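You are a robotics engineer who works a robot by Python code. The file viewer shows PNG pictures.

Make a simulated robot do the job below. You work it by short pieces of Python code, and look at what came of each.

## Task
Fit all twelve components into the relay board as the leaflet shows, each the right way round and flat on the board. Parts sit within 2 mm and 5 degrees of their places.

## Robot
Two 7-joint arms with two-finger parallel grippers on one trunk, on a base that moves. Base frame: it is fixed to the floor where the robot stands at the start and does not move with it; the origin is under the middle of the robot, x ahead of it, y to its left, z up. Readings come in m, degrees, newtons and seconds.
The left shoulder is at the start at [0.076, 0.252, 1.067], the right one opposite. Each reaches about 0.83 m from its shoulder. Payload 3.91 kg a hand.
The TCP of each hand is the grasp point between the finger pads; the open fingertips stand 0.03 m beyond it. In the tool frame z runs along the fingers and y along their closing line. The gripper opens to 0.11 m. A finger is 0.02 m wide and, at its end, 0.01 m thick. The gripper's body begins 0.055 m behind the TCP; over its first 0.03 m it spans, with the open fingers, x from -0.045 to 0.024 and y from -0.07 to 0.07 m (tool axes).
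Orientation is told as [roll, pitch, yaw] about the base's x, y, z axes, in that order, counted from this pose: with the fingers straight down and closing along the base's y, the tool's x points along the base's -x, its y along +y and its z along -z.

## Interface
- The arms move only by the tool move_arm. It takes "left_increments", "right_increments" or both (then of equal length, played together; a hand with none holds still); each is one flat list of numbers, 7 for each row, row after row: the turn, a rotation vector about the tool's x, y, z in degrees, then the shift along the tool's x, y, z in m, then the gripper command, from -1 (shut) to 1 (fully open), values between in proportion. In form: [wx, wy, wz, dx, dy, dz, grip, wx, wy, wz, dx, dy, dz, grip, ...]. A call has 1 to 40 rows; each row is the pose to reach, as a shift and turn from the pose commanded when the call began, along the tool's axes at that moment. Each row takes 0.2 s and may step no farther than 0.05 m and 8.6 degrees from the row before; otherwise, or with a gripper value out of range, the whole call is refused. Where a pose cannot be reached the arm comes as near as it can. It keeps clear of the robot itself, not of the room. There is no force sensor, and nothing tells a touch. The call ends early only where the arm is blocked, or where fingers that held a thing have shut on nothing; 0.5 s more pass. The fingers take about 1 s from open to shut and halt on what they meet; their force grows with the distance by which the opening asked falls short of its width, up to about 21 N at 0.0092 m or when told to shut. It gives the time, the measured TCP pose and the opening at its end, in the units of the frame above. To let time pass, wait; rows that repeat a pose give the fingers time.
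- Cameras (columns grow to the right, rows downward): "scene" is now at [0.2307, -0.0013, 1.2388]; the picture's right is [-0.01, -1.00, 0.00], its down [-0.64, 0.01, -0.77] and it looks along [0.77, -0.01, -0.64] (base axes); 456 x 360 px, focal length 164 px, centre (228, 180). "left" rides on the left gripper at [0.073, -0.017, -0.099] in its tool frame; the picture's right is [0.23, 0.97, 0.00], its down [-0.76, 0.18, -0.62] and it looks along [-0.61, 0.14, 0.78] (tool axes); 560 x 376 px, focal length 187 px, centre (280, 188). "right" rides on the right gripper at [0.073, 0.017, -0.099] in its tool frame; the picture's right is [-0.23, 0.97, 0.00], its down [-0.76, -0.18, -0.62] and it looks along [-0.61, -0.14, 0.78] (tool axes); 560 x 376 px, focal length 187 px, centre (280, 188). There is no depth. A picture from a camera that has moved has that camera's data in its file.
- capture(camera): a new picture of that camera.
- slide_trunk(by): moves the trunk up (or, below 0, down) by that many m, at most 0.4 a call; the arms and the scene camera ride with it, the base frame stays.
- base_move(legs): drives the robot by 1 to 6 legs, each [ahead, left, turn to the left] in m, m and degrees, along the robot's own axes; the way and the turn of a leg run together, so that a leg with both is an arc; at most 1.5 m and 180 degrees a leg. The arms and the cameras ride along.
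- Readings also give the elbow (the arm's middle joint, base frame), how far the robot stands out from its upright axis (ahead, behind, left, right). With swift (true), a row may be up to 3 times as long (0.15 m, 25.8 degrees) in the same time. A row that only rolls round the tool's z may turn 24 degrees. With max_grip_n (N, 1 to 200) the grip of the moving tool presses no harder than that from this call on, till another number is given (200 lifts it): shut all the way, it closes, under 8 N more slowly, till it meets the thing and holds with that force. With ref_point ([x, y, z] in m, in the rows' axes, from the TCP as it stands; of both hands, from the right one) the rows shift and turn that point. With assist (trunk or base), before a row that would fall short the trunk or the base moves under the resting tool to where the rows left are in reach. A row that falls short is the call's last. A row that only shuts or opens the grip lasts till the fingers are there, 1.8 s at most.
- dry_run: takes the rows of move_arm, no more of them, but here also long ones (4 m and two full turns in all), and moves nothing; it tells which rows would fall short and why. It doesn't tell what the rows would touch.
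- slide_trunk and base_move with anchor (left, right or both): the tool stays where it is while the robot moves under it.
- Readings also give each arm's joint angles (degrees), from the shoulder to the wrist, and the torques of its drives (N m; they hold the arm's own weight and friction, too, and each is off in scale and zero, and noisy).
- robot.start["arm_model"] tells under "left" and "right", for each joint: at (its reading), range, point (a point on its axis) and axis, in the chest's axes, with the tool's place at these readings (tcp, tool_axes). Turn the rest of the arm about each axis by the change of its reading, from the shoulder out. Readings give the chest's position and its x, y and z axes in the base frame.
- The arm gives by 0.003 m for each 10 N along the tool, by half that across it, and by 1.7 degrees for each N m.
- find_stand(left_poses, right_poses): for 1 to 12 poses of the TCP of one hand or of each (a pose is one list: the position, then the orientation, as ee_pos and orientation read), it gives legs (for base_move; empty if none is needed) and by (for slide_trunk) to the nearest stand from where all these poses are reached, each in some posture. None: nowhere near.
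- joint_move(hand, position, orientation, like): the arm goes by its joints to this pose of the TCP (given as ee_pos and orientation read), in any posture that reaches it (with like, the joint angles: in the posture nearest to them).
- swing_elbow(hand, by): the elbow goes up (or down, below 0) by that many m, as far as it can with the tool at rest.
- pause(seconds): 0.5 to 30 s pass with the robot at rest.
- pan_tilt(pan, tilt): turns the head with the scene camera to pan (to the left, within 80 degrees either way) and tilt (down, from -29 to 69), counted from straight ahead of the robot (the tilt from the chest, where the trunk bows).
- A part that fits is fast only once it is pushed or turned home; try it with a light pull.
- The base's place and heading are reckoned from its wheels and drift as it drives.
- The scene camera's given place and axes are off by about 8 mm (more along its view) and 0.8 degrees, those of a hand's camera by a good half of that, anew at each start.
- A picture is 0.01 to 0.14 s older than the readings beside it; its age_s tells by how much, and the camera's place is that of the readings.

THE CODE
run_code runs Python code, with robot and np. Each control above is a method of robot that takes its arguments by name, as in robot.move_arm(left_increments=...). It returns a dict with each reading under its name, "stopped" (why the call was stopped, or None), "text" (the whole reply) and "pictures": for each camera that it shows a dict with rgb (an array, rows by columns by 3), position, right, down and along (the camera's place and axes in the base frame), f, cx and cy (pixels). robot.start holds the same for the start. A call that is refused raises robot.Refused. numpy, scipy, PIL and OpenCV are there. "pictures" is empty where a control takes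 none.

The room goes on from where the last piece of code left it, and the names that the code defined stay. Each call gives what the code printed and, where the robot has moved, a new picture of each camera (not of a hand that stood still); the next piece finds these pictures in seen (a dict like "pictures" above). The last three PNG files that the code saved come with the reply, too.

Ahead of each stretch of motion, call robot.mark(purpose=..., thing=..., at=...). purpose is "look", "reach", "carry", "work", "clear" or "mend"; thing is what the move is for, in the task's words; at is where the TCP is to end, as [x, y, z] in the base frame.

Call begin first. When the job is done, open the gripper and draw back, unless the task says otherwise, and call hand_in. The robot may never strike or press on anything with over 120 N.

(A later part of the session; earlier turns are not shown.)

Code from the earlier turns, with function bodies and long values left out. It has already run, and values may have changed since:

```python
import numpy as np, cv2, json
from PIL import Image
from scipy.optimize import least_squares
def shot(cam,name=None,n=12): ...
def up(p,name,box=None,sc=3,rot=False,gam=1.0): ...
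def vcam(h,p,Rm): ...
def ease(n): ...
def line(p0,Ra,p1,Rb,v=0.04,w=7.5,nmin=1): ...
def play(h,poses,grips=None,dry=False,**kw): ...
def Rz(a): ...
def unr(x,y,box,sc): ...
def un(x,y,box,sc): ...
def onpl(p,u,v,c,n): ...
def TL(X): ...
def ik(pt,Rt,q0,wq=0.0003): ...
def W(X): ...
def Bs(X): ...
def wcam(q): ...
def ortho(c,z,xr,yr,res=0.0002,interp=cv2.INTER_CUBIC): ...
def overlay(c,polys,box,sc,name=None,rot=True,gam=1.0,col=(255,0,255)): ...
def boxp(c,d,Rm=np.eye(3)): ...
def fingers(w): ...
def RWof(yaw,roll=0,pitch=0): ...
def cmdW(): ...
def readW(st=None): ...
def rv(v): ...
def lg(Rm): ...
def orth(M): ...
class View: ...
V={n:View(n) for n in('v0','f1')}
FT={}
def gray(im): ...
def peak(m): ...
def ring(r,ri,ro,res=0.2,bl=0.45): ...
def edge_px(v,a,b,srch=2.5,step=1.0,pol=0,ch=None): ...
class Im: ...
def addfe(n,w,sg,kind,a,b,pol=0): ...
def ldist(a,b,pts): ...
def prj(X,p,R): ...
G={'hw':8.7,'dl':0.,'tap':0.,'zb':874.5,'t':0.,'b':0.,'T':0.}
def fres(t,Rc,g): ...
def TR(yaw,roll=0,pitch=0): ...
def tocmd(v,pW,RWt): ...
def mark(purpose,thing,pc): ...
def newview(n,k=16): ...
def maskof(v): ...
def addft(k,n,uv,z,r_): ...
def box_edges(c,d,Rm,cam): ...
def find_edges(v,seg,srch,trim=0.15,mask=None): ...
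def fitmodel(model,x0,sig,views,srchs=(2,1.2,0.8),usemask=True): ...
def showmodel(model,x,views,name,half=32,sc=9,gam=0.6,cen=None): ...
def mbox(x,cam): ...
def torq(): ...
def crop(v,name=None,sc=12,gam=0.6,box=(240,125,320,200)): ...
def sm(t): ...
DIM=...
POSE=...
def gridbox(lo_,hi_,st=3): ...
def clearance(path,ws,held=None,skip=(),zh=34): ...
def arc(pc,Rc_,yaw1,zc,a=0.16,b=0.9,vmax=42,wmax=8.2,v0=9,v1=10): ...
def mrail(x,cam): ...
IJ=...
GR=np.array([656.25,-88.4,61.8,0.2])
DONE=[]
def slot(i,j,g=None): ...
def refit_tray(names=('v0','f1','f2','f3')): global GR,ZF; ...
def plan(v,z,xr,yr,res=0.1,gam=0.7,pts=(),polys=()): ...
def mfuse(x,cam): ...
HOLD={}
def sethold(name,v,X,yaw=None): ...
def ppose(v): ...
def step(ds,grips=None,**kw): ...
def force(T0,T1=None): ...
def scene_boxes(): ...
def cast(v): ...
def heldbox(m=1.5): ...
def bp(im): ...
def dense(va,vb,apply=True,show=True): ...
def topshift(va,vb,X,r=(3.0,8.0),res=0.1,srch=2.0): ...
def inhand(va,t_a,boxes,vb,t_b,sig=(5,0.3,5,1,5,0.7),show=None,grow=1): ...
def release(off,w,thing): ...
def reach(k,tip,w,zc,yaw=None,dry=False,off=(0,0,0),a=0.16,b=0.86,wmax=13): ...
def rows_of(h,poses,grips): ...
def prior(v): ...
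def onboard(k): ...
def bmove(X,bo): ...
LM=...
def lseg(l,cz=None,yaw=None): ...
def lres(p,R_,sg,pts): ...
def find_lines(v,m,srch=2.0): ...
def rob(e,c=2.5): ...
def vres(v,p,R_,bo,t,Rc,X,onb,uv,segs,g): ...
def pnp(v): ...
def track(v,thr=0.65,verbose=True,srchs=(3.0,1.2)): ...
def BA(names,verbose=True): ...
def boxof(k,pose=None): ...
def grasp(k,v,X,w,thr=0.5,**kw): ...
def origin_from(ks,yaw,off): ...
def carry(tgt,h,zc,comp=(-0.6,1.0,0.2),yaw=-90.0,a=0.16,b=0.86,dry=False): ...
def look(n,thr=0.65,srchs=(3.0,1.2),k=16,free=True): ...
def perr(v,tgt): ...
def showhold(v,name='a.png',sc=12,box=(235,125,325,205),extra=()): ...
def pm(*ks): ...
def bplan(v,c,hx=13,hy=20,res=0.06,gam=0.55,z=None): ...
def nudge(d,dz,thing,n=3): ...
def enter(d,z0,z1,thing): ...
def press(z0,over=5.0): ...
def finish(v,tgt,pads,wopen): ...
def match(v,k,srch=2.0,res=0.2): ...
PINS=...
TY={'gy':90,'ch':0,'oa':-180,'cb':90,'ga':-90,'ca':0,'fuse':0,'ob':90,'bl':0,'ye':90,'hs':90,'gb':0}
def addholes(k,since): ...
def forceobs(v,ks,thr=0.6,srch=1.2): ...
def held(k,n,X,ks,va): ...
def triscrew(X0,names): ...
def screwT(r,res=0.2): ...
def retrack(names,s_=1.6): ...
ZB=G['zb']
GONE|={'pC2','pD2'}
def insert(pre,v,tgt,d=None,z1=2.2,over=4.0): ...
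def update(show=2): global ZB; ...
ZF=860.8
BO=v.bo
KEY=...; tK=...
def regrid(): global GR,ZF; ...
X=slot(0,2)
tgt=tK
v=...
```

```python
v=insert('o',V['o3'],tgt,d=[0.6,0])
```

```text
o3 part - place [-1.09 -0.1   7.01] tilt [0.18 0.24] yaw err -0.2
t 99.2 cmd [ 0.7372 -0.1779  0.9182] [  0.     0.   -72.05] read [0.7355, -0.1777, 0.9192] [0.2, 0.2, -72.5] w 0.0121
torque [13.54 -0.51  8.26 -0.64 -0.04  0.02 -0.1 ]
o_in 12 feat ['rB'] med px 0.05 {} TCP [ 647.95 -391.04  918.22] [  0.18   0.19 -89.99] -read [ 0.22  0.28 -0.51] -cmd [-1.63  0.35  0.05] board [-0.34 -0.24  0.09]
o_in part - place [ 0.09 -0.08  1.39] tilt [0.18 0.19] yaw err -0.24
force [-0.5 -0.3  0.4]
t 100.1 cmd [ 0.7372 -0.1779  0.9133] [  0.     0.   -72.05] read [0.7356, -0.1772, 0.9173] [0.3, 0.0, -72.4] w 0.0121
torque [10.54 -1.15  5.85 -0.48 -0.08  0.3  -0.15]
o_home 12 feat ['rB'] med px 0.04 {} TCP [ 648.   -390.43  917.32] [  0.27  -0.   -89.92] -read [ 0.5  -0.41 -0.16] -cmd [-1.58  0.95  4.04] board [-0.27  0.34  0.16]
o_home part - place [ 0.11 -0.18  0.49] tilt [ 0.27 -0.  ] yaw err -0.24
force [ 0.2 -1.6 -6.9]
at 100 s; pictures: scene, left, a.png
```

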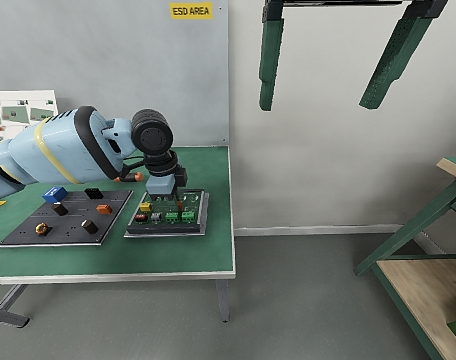

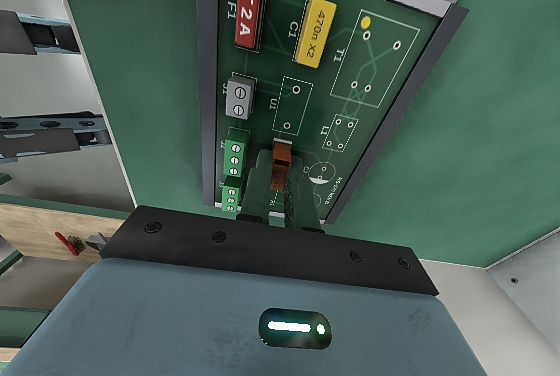

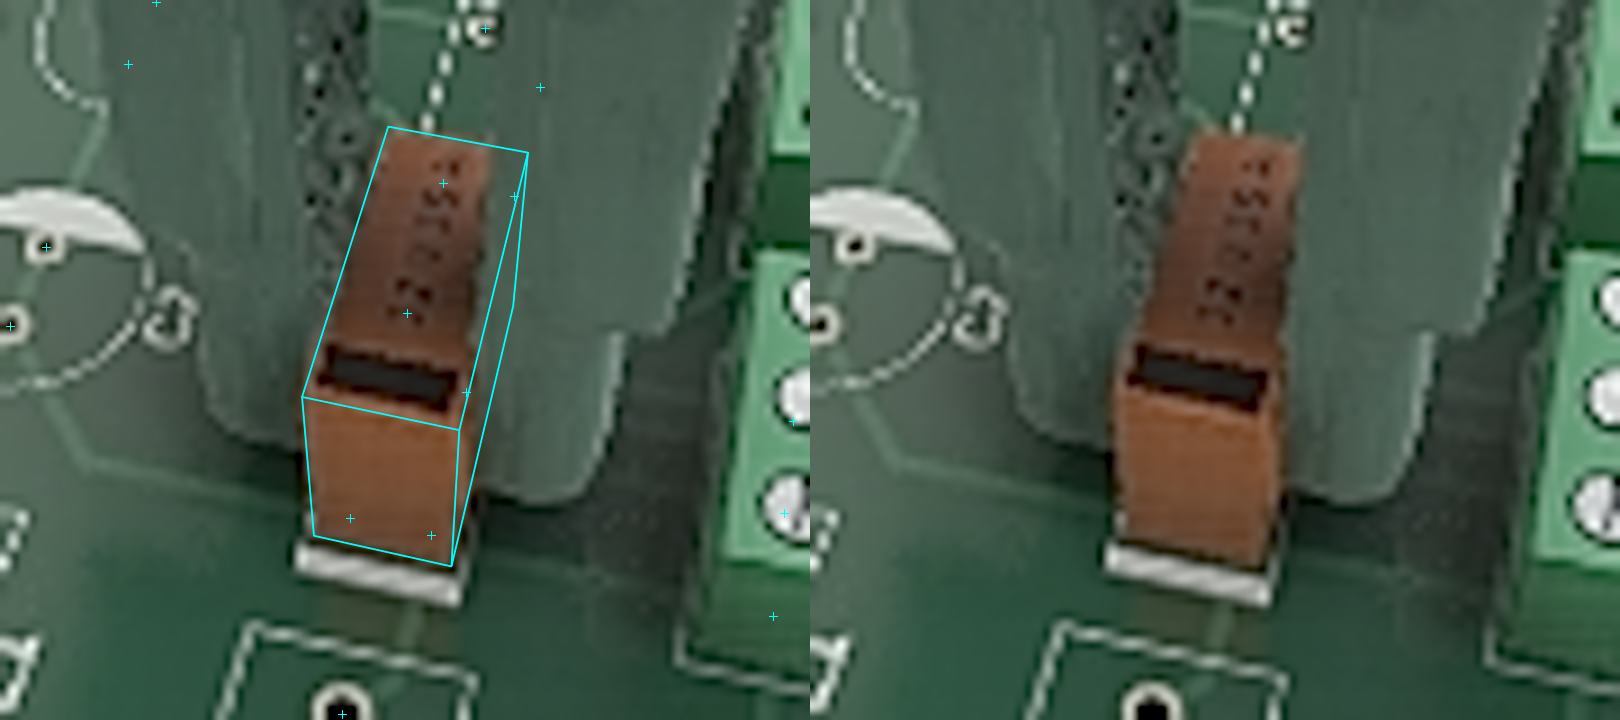

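```python
finish(V['o_home'],tgt,('pK1','pK2','pK3','pK4'),19);v=look('o6');BO=v.bo;addholes('oa',97)
if reach('ob',9,30,960,yaw=90.3,off=(-0.3,0.2,-0.2),wmax=8.2):
    v=look('p1');shot('scene','s_p1');overlay(v.cam(),[[FT[k]['X']] for k in v.obs],(60,0,520,230),3,'b.png')
    KEY+=['o3','p1'];update();regrid();X=slot(1,3);print(V['p1'].tcp()[0]-X)
```

```text
t 100.8 cmd [ 0.7372 -0.1779  0.9173] [  0.     0.   -72.05] read [0.7357, -0.1771, 0.9172] [-0.3, 0.0, -72.5] w 0.0189
torque [13.62 -1.52  8.11 -0.99 -0.03 -0.05 -0.11]
o6 13 feat ['rB'] med px 0.05 {} TCP [ 648.22 -390.36  917.24] [ -0.32  -0.08 -89.98] -read [-0.24 -0.44 -0.09] -cmd [-1.36  1.02 -0.08] board [-0.22  0.36  0.09]
27 rows; clearance {'oa': 1.8, 'cb': 19.1, 'ga': 9.7, 'ob': 8.2, 'gb': 18.1} every row is in reach
t 106.7 cmd [0.6796 0.0239 0.8997] [  0.     0.   107.95] read [0.6783, 0.0242, 0.9015] [-0.1, 0.1, 107.8] w 0.0297
[129.7, 59.1, -96.3, 98.6, 93.9, -89.6, 129.7]
p1 11 feat ['tF', 'sL'] med px 0.2 {} TCP [ 655.25 -181.67  900.9 ] [-0.13  0.09 90.4 ] -read [ 0.22 -1.19 -0.05] -cmd [-0.09 -0.11  1.25] board [0. 0. 0.]
HE t [  78.93  -17.1  -102.07] [0.15 0.11 0.28] rot [ 0.032 -0.443 -0.339]
{'hw': 9.87, 'dl': 0.53, 'tap': -0.5, 'zb': 878.32, 't': 0.18, 'b': 0.15, 'T': 0.2} {'tF': [562.4, 861.0], 'tB': [748.2, 861.0], 'tL': [35.1, 860.9], 'tR': [-212.7, 860.8], 'rB': [728.3, 879.9], 'rF': [584.3, 880.0], 'sL': [-283.2, 880.6]}
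o3 12 px 0.04 lines 0.34 tcp-read [-0.47 -0.19  0.18] [0.01 0.   0.05] tcp-cmd [-2.1   0.81  0.78] board [-0.26  0.16  0.16]
p1 11 px 0.06 lines 0.21 tcp-read [ 0.14 -0.93 -0.17] [-0.02 -0.01  0.02] tcp-cmd [-0.18  0.16  1.13] board [0. 0. 0.]
grid [655.3178 -88.7979  62.0065   0.2048] 860.9290000498224 rms 0.06 max 0.14
[-0.4882  0.4052 39.8502]
at 107 s; pictures: scene, left, b.png
```

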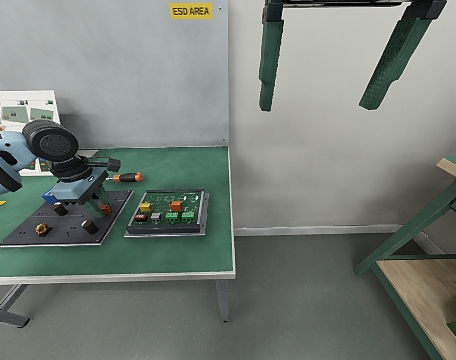

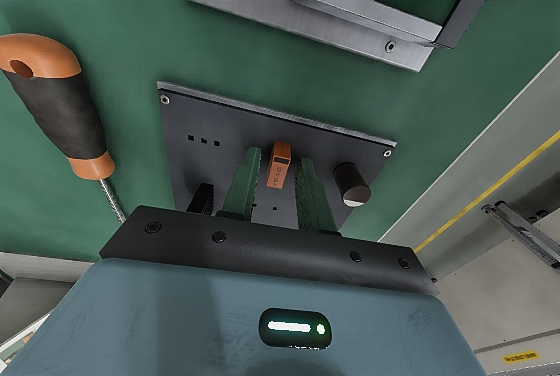

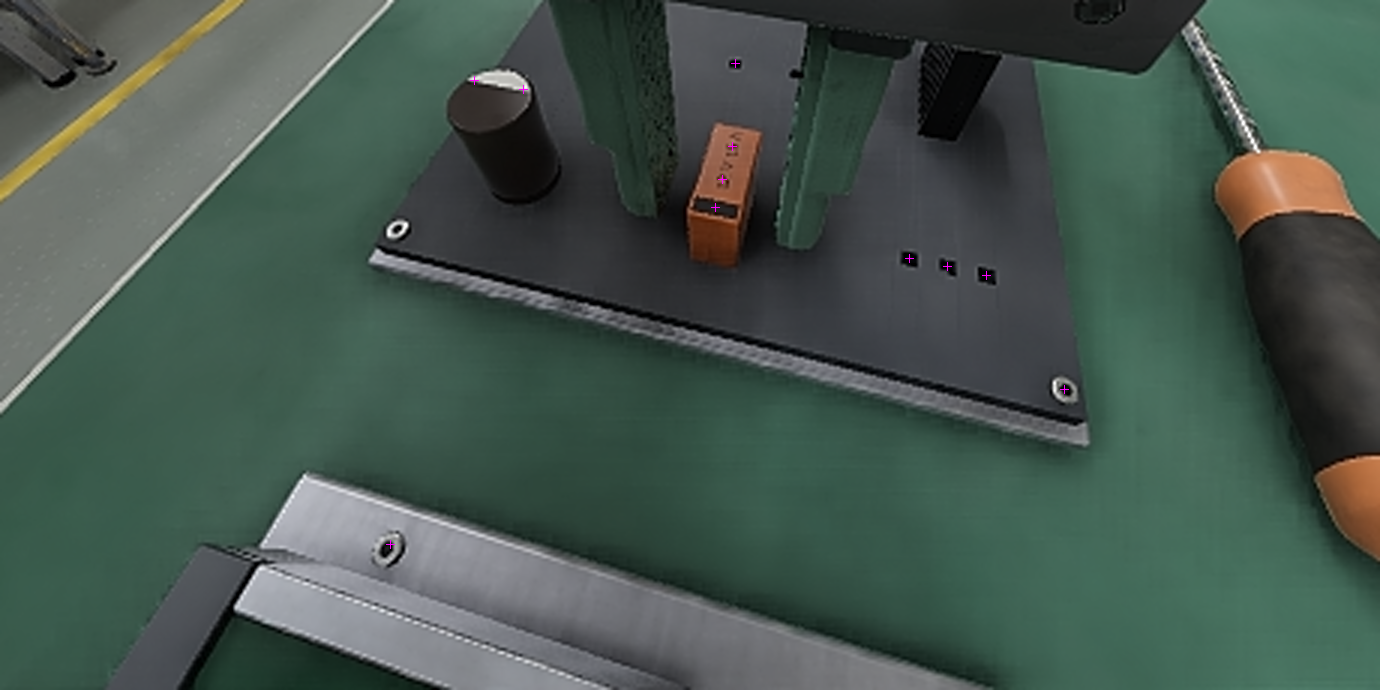

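```python
def toolof(v,X): p,R_=v.tcp();return (np.asarray(X)-p)@R_
def held2(k,n,X,ks,va,boxes=None,grow=0):
    GONE.update(ks);HOLD.update(name=k,t=toolof(va,X));v=look(n,free=False);dense(va,v);sethold(k,v,X)
    d=DIM[k];w0=va.w;va.w=v.w
    t_,ro=inhand(va,toolof(va,X),boxes or [(np.array([0,0,d[2]/2]),d)],v,HOLD['t'],sig=(1,1,0.05,.1,.1,.3),grow=grow);va.w=w0;HOLD['t']=t_
    return v
grasp('ob',V['p1'],X,23,thr=0.7)
v=held2('ob','p2',X,('ob','ob2','ob3'),V['p1']);showhold(v)
```

```text
offset [ 0.49 -0.41  0.  ]
t 107.8 cmd [0.6796 0.0239 0.8997] [  0.     0.   107.95] read [0.678, 0.0245, 0.9013] [-0.1, 0.1, 107.8] w 0.0121
torque [11.68 -2.62  8.33 -1.12  0.07 -0.06 -0.14]
p2 9 feat ['tF', 'sL'] med px 0.13 {} TCP [ 655.   -181.07  900.61] [-0.15  0.08 90.37] -read [ 0.16 -0.97 -0.14] -cmd [-0.34  0.49  0.96] board [0. 0. 0.]
  dense p1 p2 27844 rms 0.02 TCP-cmd [-0.34  0.5   0.99]
hold {'name': 'ob', 't': array([ 0.7004, -0.5196, 39.7163]), 'dyaw': 0.0}
p1 p2 t [ 0.87 -0.42 39.62] rot [-0.02  0.29  0.05] sd [0.2  0.07 0.15 0.1  0.33 0.22] rms 1.33
at 108 s; pictures: scene, left, a.png
```

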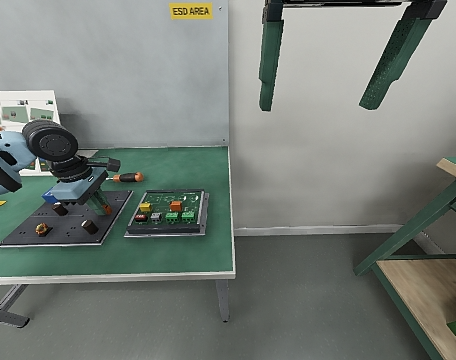

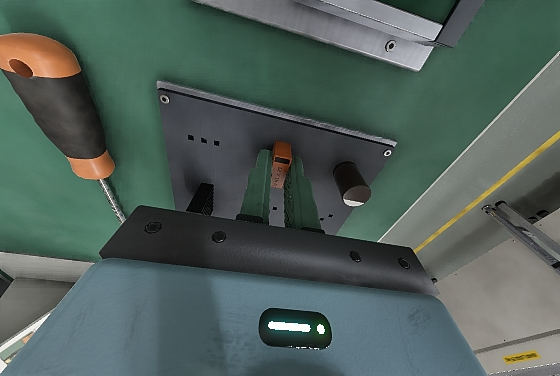

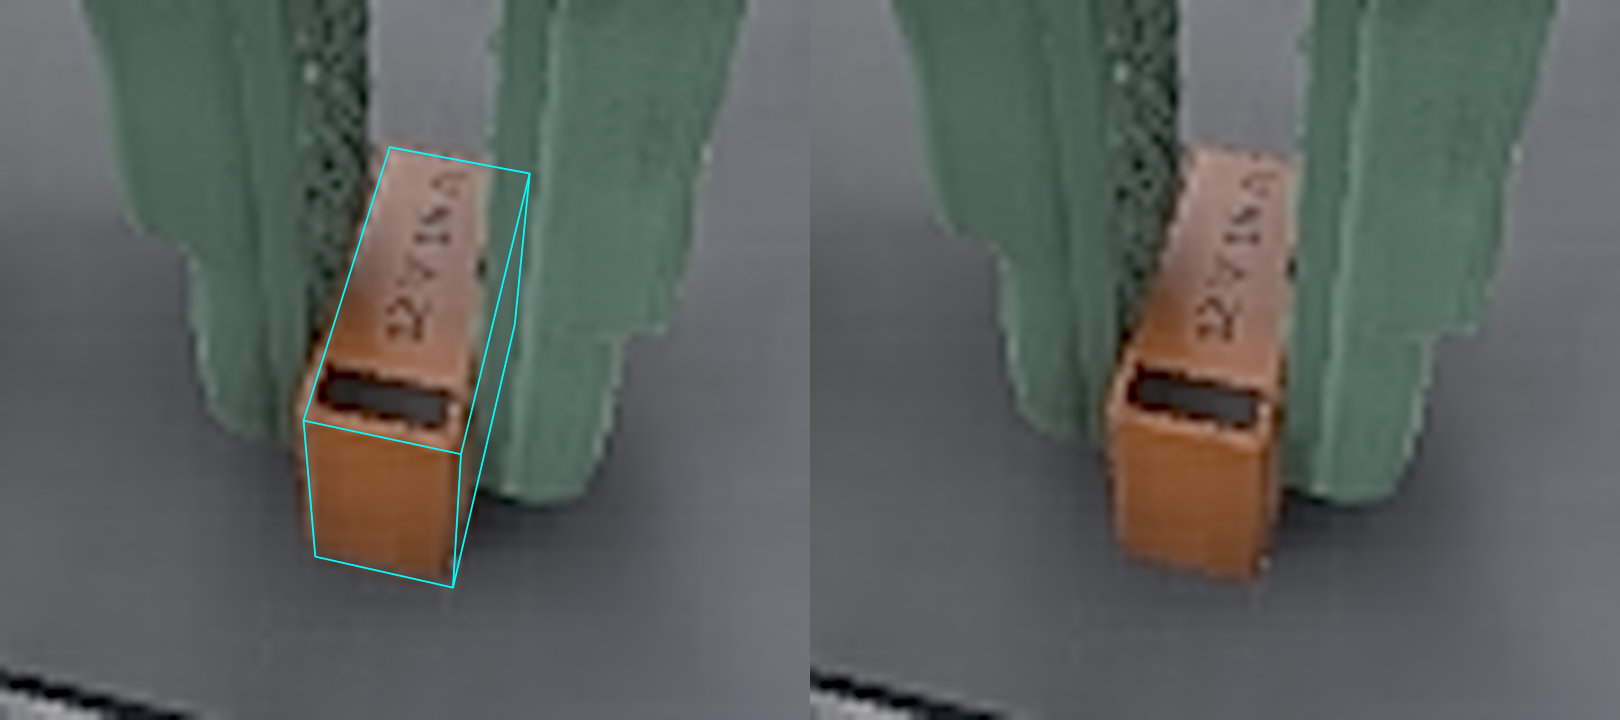

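```python
HOLD['t'][:]=[0.62,0.1,39.7]
def ctr(p_): return np.r_[pm(*[p_+str(i) for i in(1,2,3,4)])[0],(pm(p_+'1',p_+'2')[1]+FT[p_+'3']['X'][1])/2,ZB]
tgt=ctr('pM')
if carry(bmove(tgt,BO),6.8,966,comp=(-1.6,0.8,0.6),yaw=-89.7):
    T0=torq();v=look('p3');perr(v,tgt);showhold(v)
    inhand(V['o3'],np.array([-0.75,0.1,38.775]),[(np.array([0,0,12.25]),DIM['oa'])],v,HOLD['t'],sig=(1,1,0.05,.3,.3,.3),grow=0)
```

```text
28 rows; clearance {'oa': 9.4, 'gb': 13.6} every row is in reach
t 113.7 cmd [ 0.7498 -0.2169  0.9242] [  0.     0.   -72.05] read [0.7488, -0.2182, 0.9242] [0.0, 0.1, -72.0] w 0.0121
[14.13 -0.37  8.49 -0.87 -0.03  0.01 -0.08] [126.7, 26.8, -88.1, 95.7, 94.5, -93.8, -20.3]
p3 8 feat [] med px 0.03 {} TCP [ 648.53 -432.01  924.54] [  0.04   0.16 -89.56] -read [ 0.23  0.17 -0.03] -cmd [-1.36  0.36  0.33] board [-0.19 -0.14  0.09]
p3 part - place [0.24 0.17 6.53] tilt [0.04 0.16] yaw err 0.19
o3 p3 t [-9.05  0.42 39.72] rot [  0.03 -17.54  -0.8 ] sd [0.44 0.14 0.05 0.26 0.84 0.44] rms 1.84
at 114 s; pictures: scene, left, a.png
```

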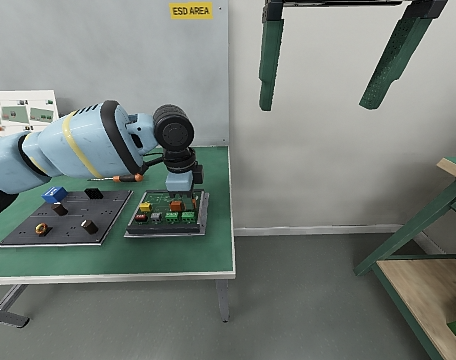

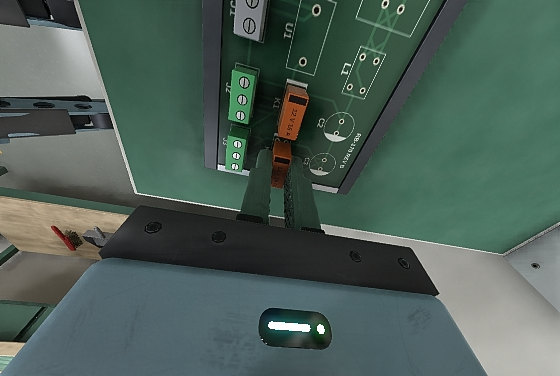

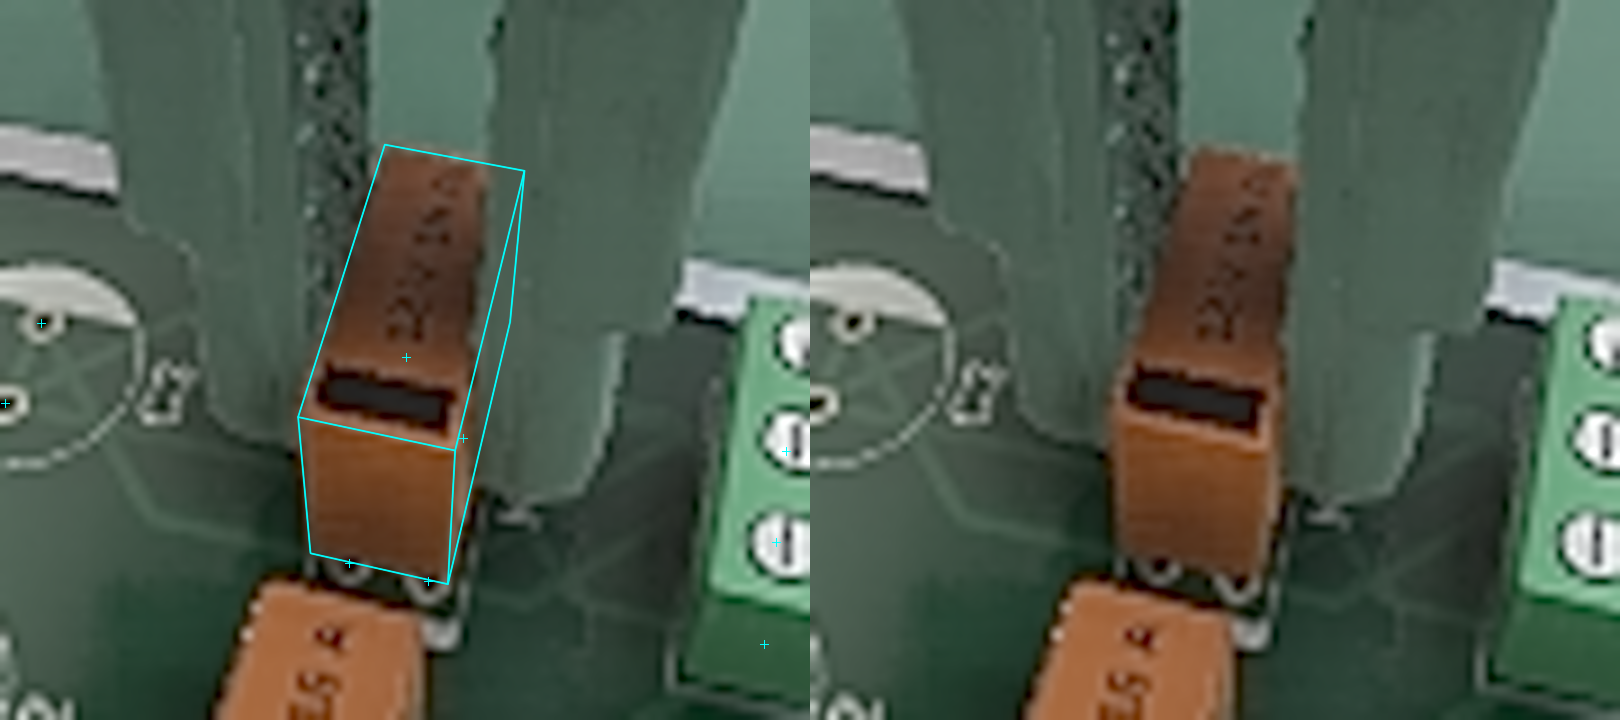

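```python
v=insert('p',V['p3'],tgt,d=[0,0])
```

```text
p3 part - place [0.24 0.17 6.53] tilt [0.04 0.16] yaw err 0.19
t 114.6 cmd [ 0.7498 -0.2169  0.9199] [  0.     0.   -72.05] read [0.7492, -0.2174, 0.9195] [0.0, 0.1, -72.0] w 0.0121
torque [13.7  -0.86  8.21 -1.13  0.   -0.03 -0.13]
p_in 7 feat [] med px 0.05 {} TCP [ 648.66 -431.54  919.75] [  0.     0.14 -89.51] -read [0.04 0.12 0.03] -cmd [-1.24  0.83 -0.14] board [-0.03 -0.1   0.06]
p_in part - place [0.2  0.59 1.73] tilt [0.   0.14] yaw err 0.26
force [ 0.7 -1.  -1.3]
t 115.3 cmd [ 0.7498 -0.2169  0.9147] [  0.     0.   -72.05] read [0.7486, -0.2165, 0.9176] [0.2, 0.1, -72.1] w 0.0121
torque [11.44 -0.86  6.47 -0.46 -0.04  0.2  -0.11]
p_home 7 feat [] med px 0.05 {} TCP [ 648.9  -431.29  917.96] [  0.22   0.11 -89.52] -read [-0.3  -0.21  0.45] -cmd [-1.    1.08  3.31] board [0.25 0.17 0.04]
p_home part - place [ 0.34  0.55 -0.05] tilt [0.22 0.11] yaw err 0.28
force [-0.3 -0.9 -6.1]
at 115 s; pictures: scene, left, a.png
```

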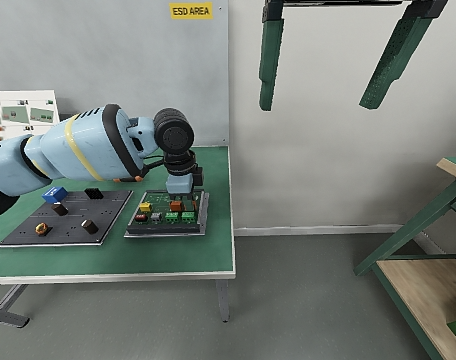

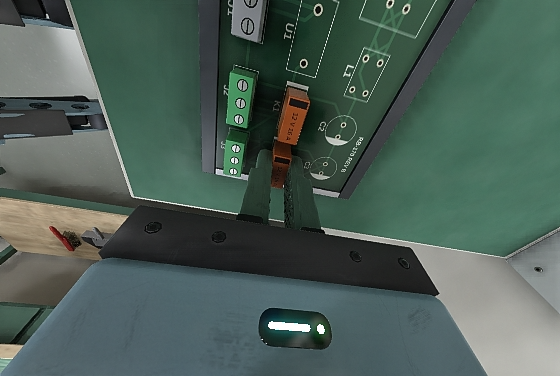

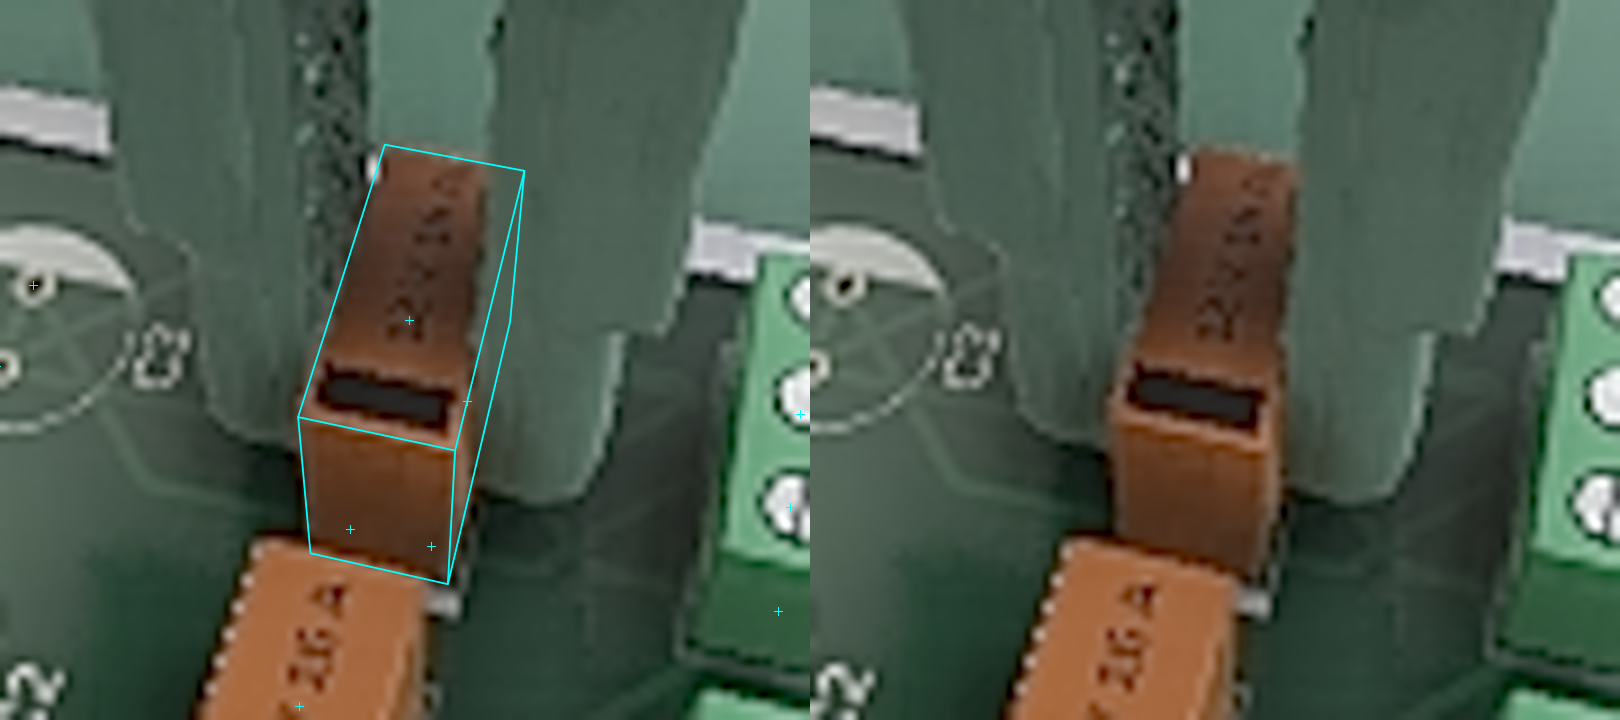

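```python
vs=[V[n] for n in('f2','g1','y1','o1')]
x,sd=fitmodel(mbox,np.r_[slot(0,1),0.2,26,16,3],[.1,.1,.1,.1,2,2,1],vs,srchs=(1.5,1.0));print(x.round(2));CHB=x
def mch(x,cam):
    c=np.array([x[0],x[1],x[2]]);a=np.radians(np.arange(0,361,30));o=[]
    for y in(-5.5,5.5):
        P_=c+np.stack([9*np.cos(a),y+0*a,15.5+9*np.sin(a)],-1)@Rz(x[3]).T;o+=[(P_[i:i+2],True) for i in range(12)]
    return mbox(x,cam)+o
showmodel(mch,x,vs,'b.png',half=36,sc=6)
DIM['ch']=(26,16,28.5)
finish(V['p_home'],tgt,('pM1','pM2','pM3','pM4'),19);v=look('p6');BO=v.bo;addholes('ob',112)
if reach('ch',9,30,962,yaw=0.3,off=(-0.3,0.0,-0.3),wmax=8.2):
    v=look('c1');shot('scene','s_c1');overlay(v.cam(),[[FT[k]['X']] for k in v.obs],(60,0,520,230),3,'a.png')
    KEY+=['p3','p6','c1'];update();regrid();X=slot(0,1);print(V['c1'].tcp()[0]-X)
```

```text
[593.12 -58.13 861.32   0.25  26.03  15.74   2.43]
t 116.0 cmd [ 0.7498 -0.2169  0.918 ] [  0.     0.   -72.05] read [0.746, -0.2164, 0.9182] [0.1, 0.1, -72.5] w 0.0191
torque [13.71 -1.42  8.23 -1.2   0.02 -0.09 -0.14]
p6 7 feat [] med px 0.06 {} TCP [ 647.26 -431.1   918.09] [  0.11   0.1  -89.97] -read [ 0.42 -0.32 -0.06] -cmd [-2.63  1.27  0.13] board [-0.35  0.26  0.08]
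17 rows; clearance {'ch': 6.9, 'oa': 16.8, 'ob': 1.7, 'gb': 10.1} every row is in reach
t 119.8 cmd [0.5829 0.123  0.8996] [ 0.    0.   17.95] read [0.5821, 0.1236, 0.8999] [0.1, 0.1, 17.6] w 0.0299
[126.1, 78.1, -91.1, 102.0, 91.5, -92.9, 24.1]
c1 16 feat ['tL', 'tR', 'rB', 'sL'] med px 0.12 {} TCP [592.81 -57.62 899.31] [0.01 0.1  0.14] -read [ 0.07 -0.24 -0.95] -cmd [-0.09  0.4  -0.32] board [0. 0. 0.]
HE t [  78.93  -17.08 -102.1 ] [0.14 0.1  0.27] rot [ 0.031 -0.436 -0.326]
{'hw': 9.87, 'dl': 0.54, 'tap': -0.5, 'zb': 878.41, 't': 0.16, 'b': 0.14, 'T': 0.19} {'tF': [562.4, 861.0], 'tB': [748.2, 861.1], 'tL': [35.1, 861.0], 'tR': [-212.7, 860.9], 'rB': [728.2, 880.0], 'rF': [584.3, 880.1], 'sL': [-283.1, 880.7]}
<string>:36: RuntimeWarning: Mean of empty slice.
numpy/_core/_methods.py:144: RuntimeWarning: invalid value encountered in scalar divide
  ret = ret.dtype.type(ret / rcount)
p6 7 px 0.03 lines nan tcp-read [ 0.37 -0.29 -0.05] [-0.01 -0.   -0.02] tcp-cmd [-2.68  1.3   0.13] board [-0.3   0.24  0.08]
c1 16 px 0.07 lines 0.05 tcp-read [ 0.07 -0.18 -0.9 ] [-0.02  0.04 -0.01] tcp-cmd [-0.09  0.46 -0.27] board [0. 0. 0.]
grid [655.2517 -88.7729  62.0021   0.143 ] 861.0041872766176 rms 0.1 max 0.25
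[-0.3651  0.3666 38.3539]
at 120 s; pictures: scene, left, b.png, a.png
```

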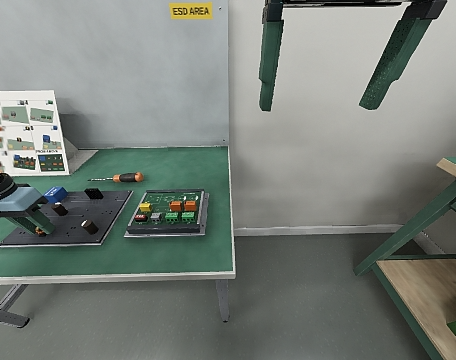

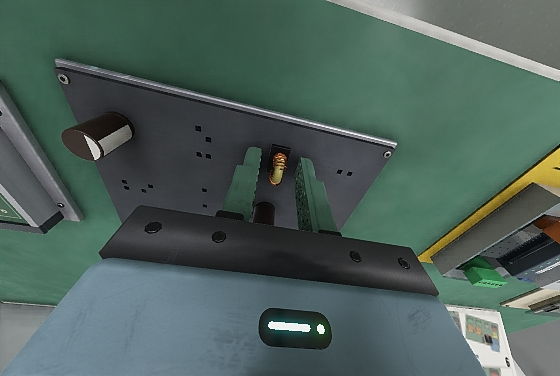

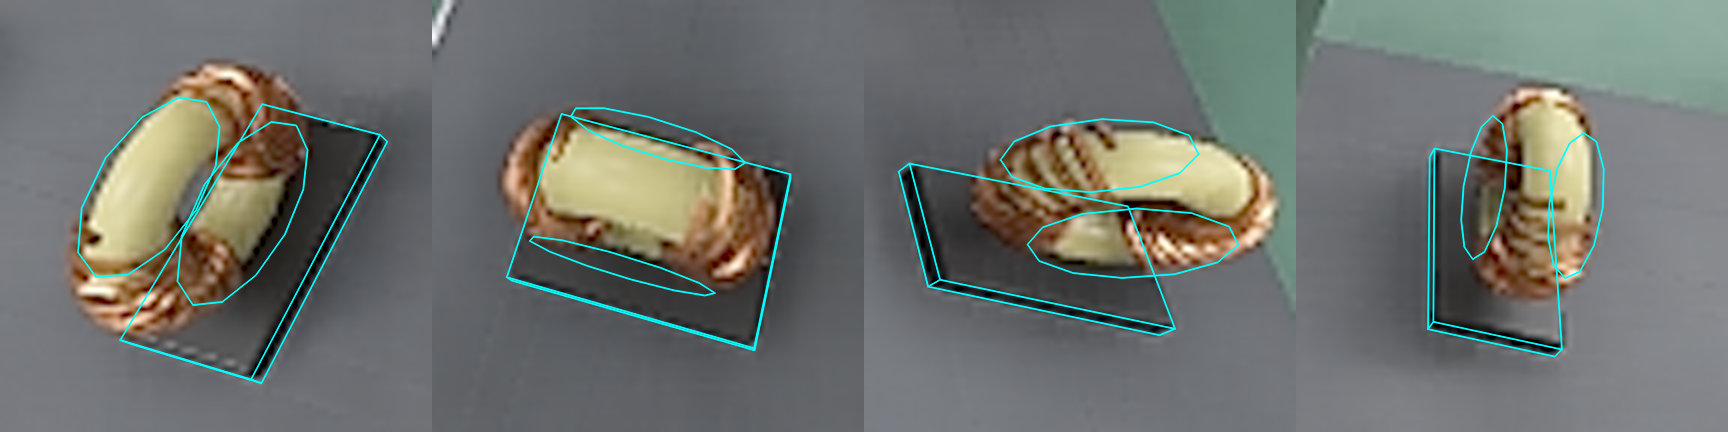

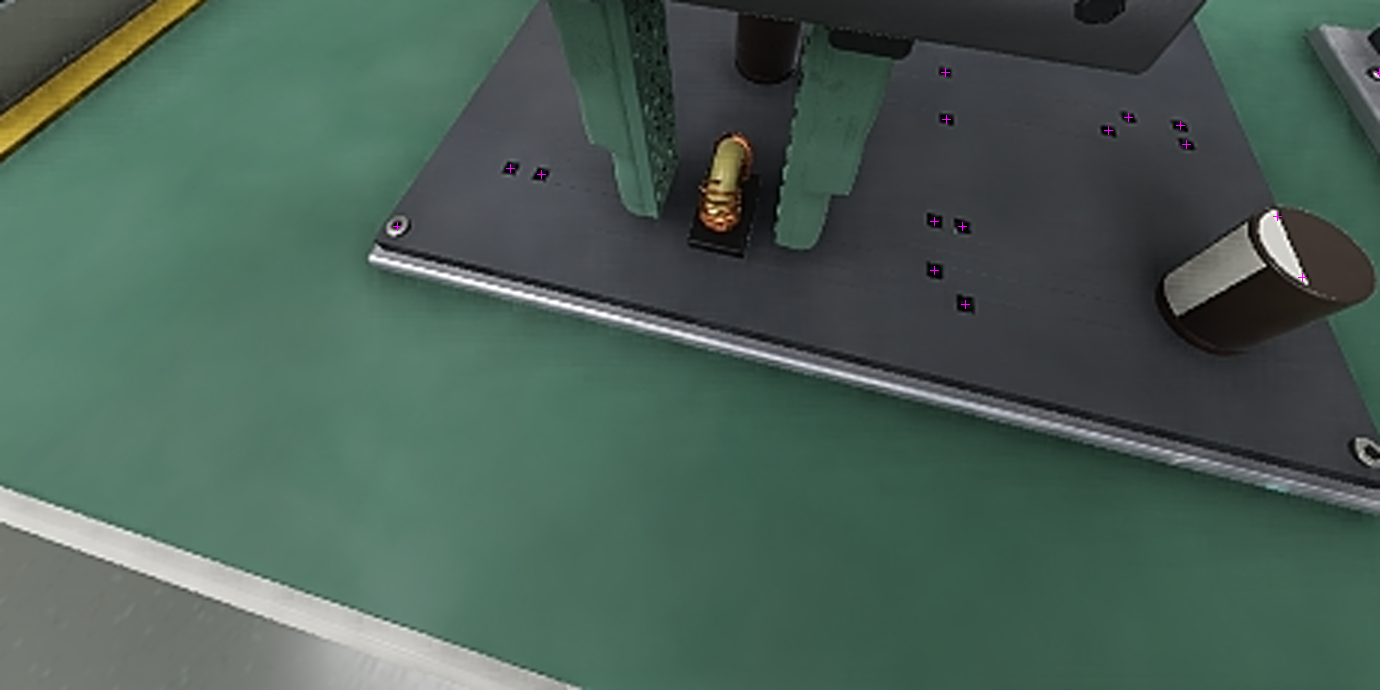

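```python
grasp('ch',V['c1'],X,21,thr=0.7)
CB=[(np.array([0,0,1.4]),(26,16,2.8)),(np.array([0,0,15.5]),(22,9,22))]
v=held2('ch','c2',X,(),V['c1'],boxes=CB)
def showbase(v,name='a.png',d=(26,16,2.8)):
    d0=DIM[HOLD['name']];DIM[HOLD['name']]=d;showhold(v,name,sc=20,box=(252,135,312,195));DIM[HOLD['name']]=d0
showbase(v)
```

```text
offset [ 0.37 -0.37  0.  ]
t 120.8 cmd [0.5829 0.123  0.8996] [ 0.    0.   17.95] read [0.5821, 0.1236, 0.8999] [0.1, 0.1, 17.6] w 0.0089
torque [ 8.79 -2.19  8.28 -0.56  0.03 -0.03 -0.12]
c2 17 feat ['tL', 'tR', 'rB', 'sL'] med px 0.06 {} TCP [592.77 -57.52 899.32] [0.   0.12 0.1 ] -read [ 0.07 -0.16 -0.94] -cmd [-0.13  0.49 -0.31] board [0. 0. 0.]
  dense c1 c2 32426 rms 0.011 TCP-cmd [-0.16  0.51 -0.29]
hold {'name': 'ch', 't': array([-0.5093, -0.4177, 38.3366]), 'dyaw': 0.0}
c1 c2 t [-0.46 -0.52 38.36] rot [-0.1  -0.03 -1.5 ] sd [0.05 0.08 0.06 0.14 0.09 0.31] rms 1.51
at 121 s; pictures: scene, left, a.png
```

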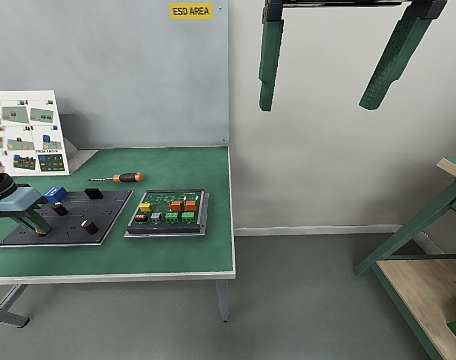

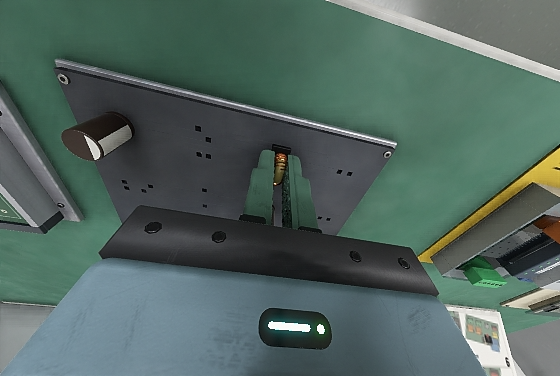

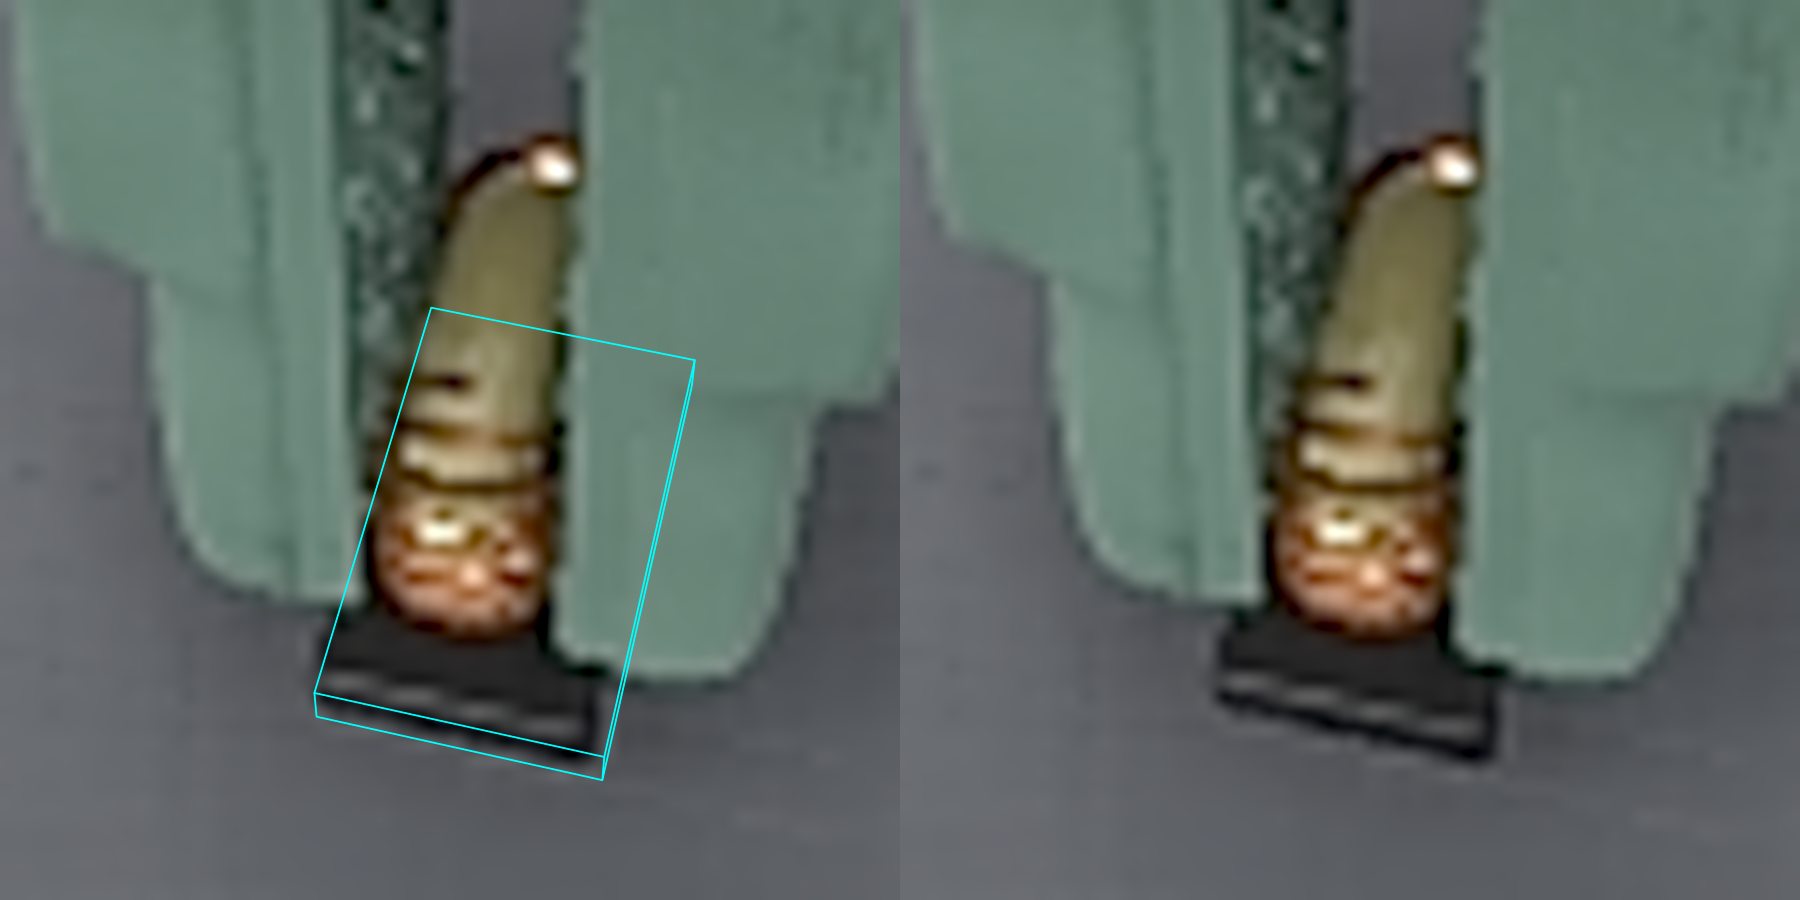

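```python
ims=[]
for n in('c1','c2'):
    v=V[n];segs=[s_ for s_,vis in box_edges(X+[0,0,1.4],np.array([26,16,2.8]),Rz(.15),v.p) if vis]
    ims.append(np.vstack([overlay(v.cam(),segs,(266,138,298,162),25,gam=.5,col=(0,255,255)),up(v.img,None,(266,138,298,162),25,True,.5)]))
    print(edge_px(v,v.pr(X+[-13,6,0]),v.pr(X+[-13,-6,0]),srch=1.5,step=.5,pol=1),v.pr(X+[-13,6,0]),v.pr(X+[-13,-6,0]))
    print(edge_px(v,v.pr(X+[-13,6,0]),v.pr(X+[-13,-6,0]),srch=1.5,step=.5,pol=-1))
Image.fromarray(np.hstack(ims)).save('a.png')
Image.fromarray(np.hstack([crop(V[n],sc=16,box=(262,138,302,192)) for n in('c1','c2')])).save('b.png')
```

```text
(array([288.6557, 147.1927]), array([274.3722, 144.0295]), np.float64(0.06146780888298182), np.float64(1.0)) [288.758  146.7354] [274.4814 143.5414]
(array([288.2513, 149.0004]), array([274.8035, 142.1015]), np.float64(0.3402537051749686), np.float64(0.43333333333333335))
(array([288.5914, 147.1844]), array([274.3142, 143.9981]), np.float64(0.06519743415286254), np.float64(1.0)) [288.6771 146.8013] [274.4009 143.6104]
(array([288.3499, 148.2652]), array([274.0737, 145.0742]), np.float64(3.9450688556630894e-16), np.float64(1.0))
at 121 s; pictures: a.png, b.png
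```

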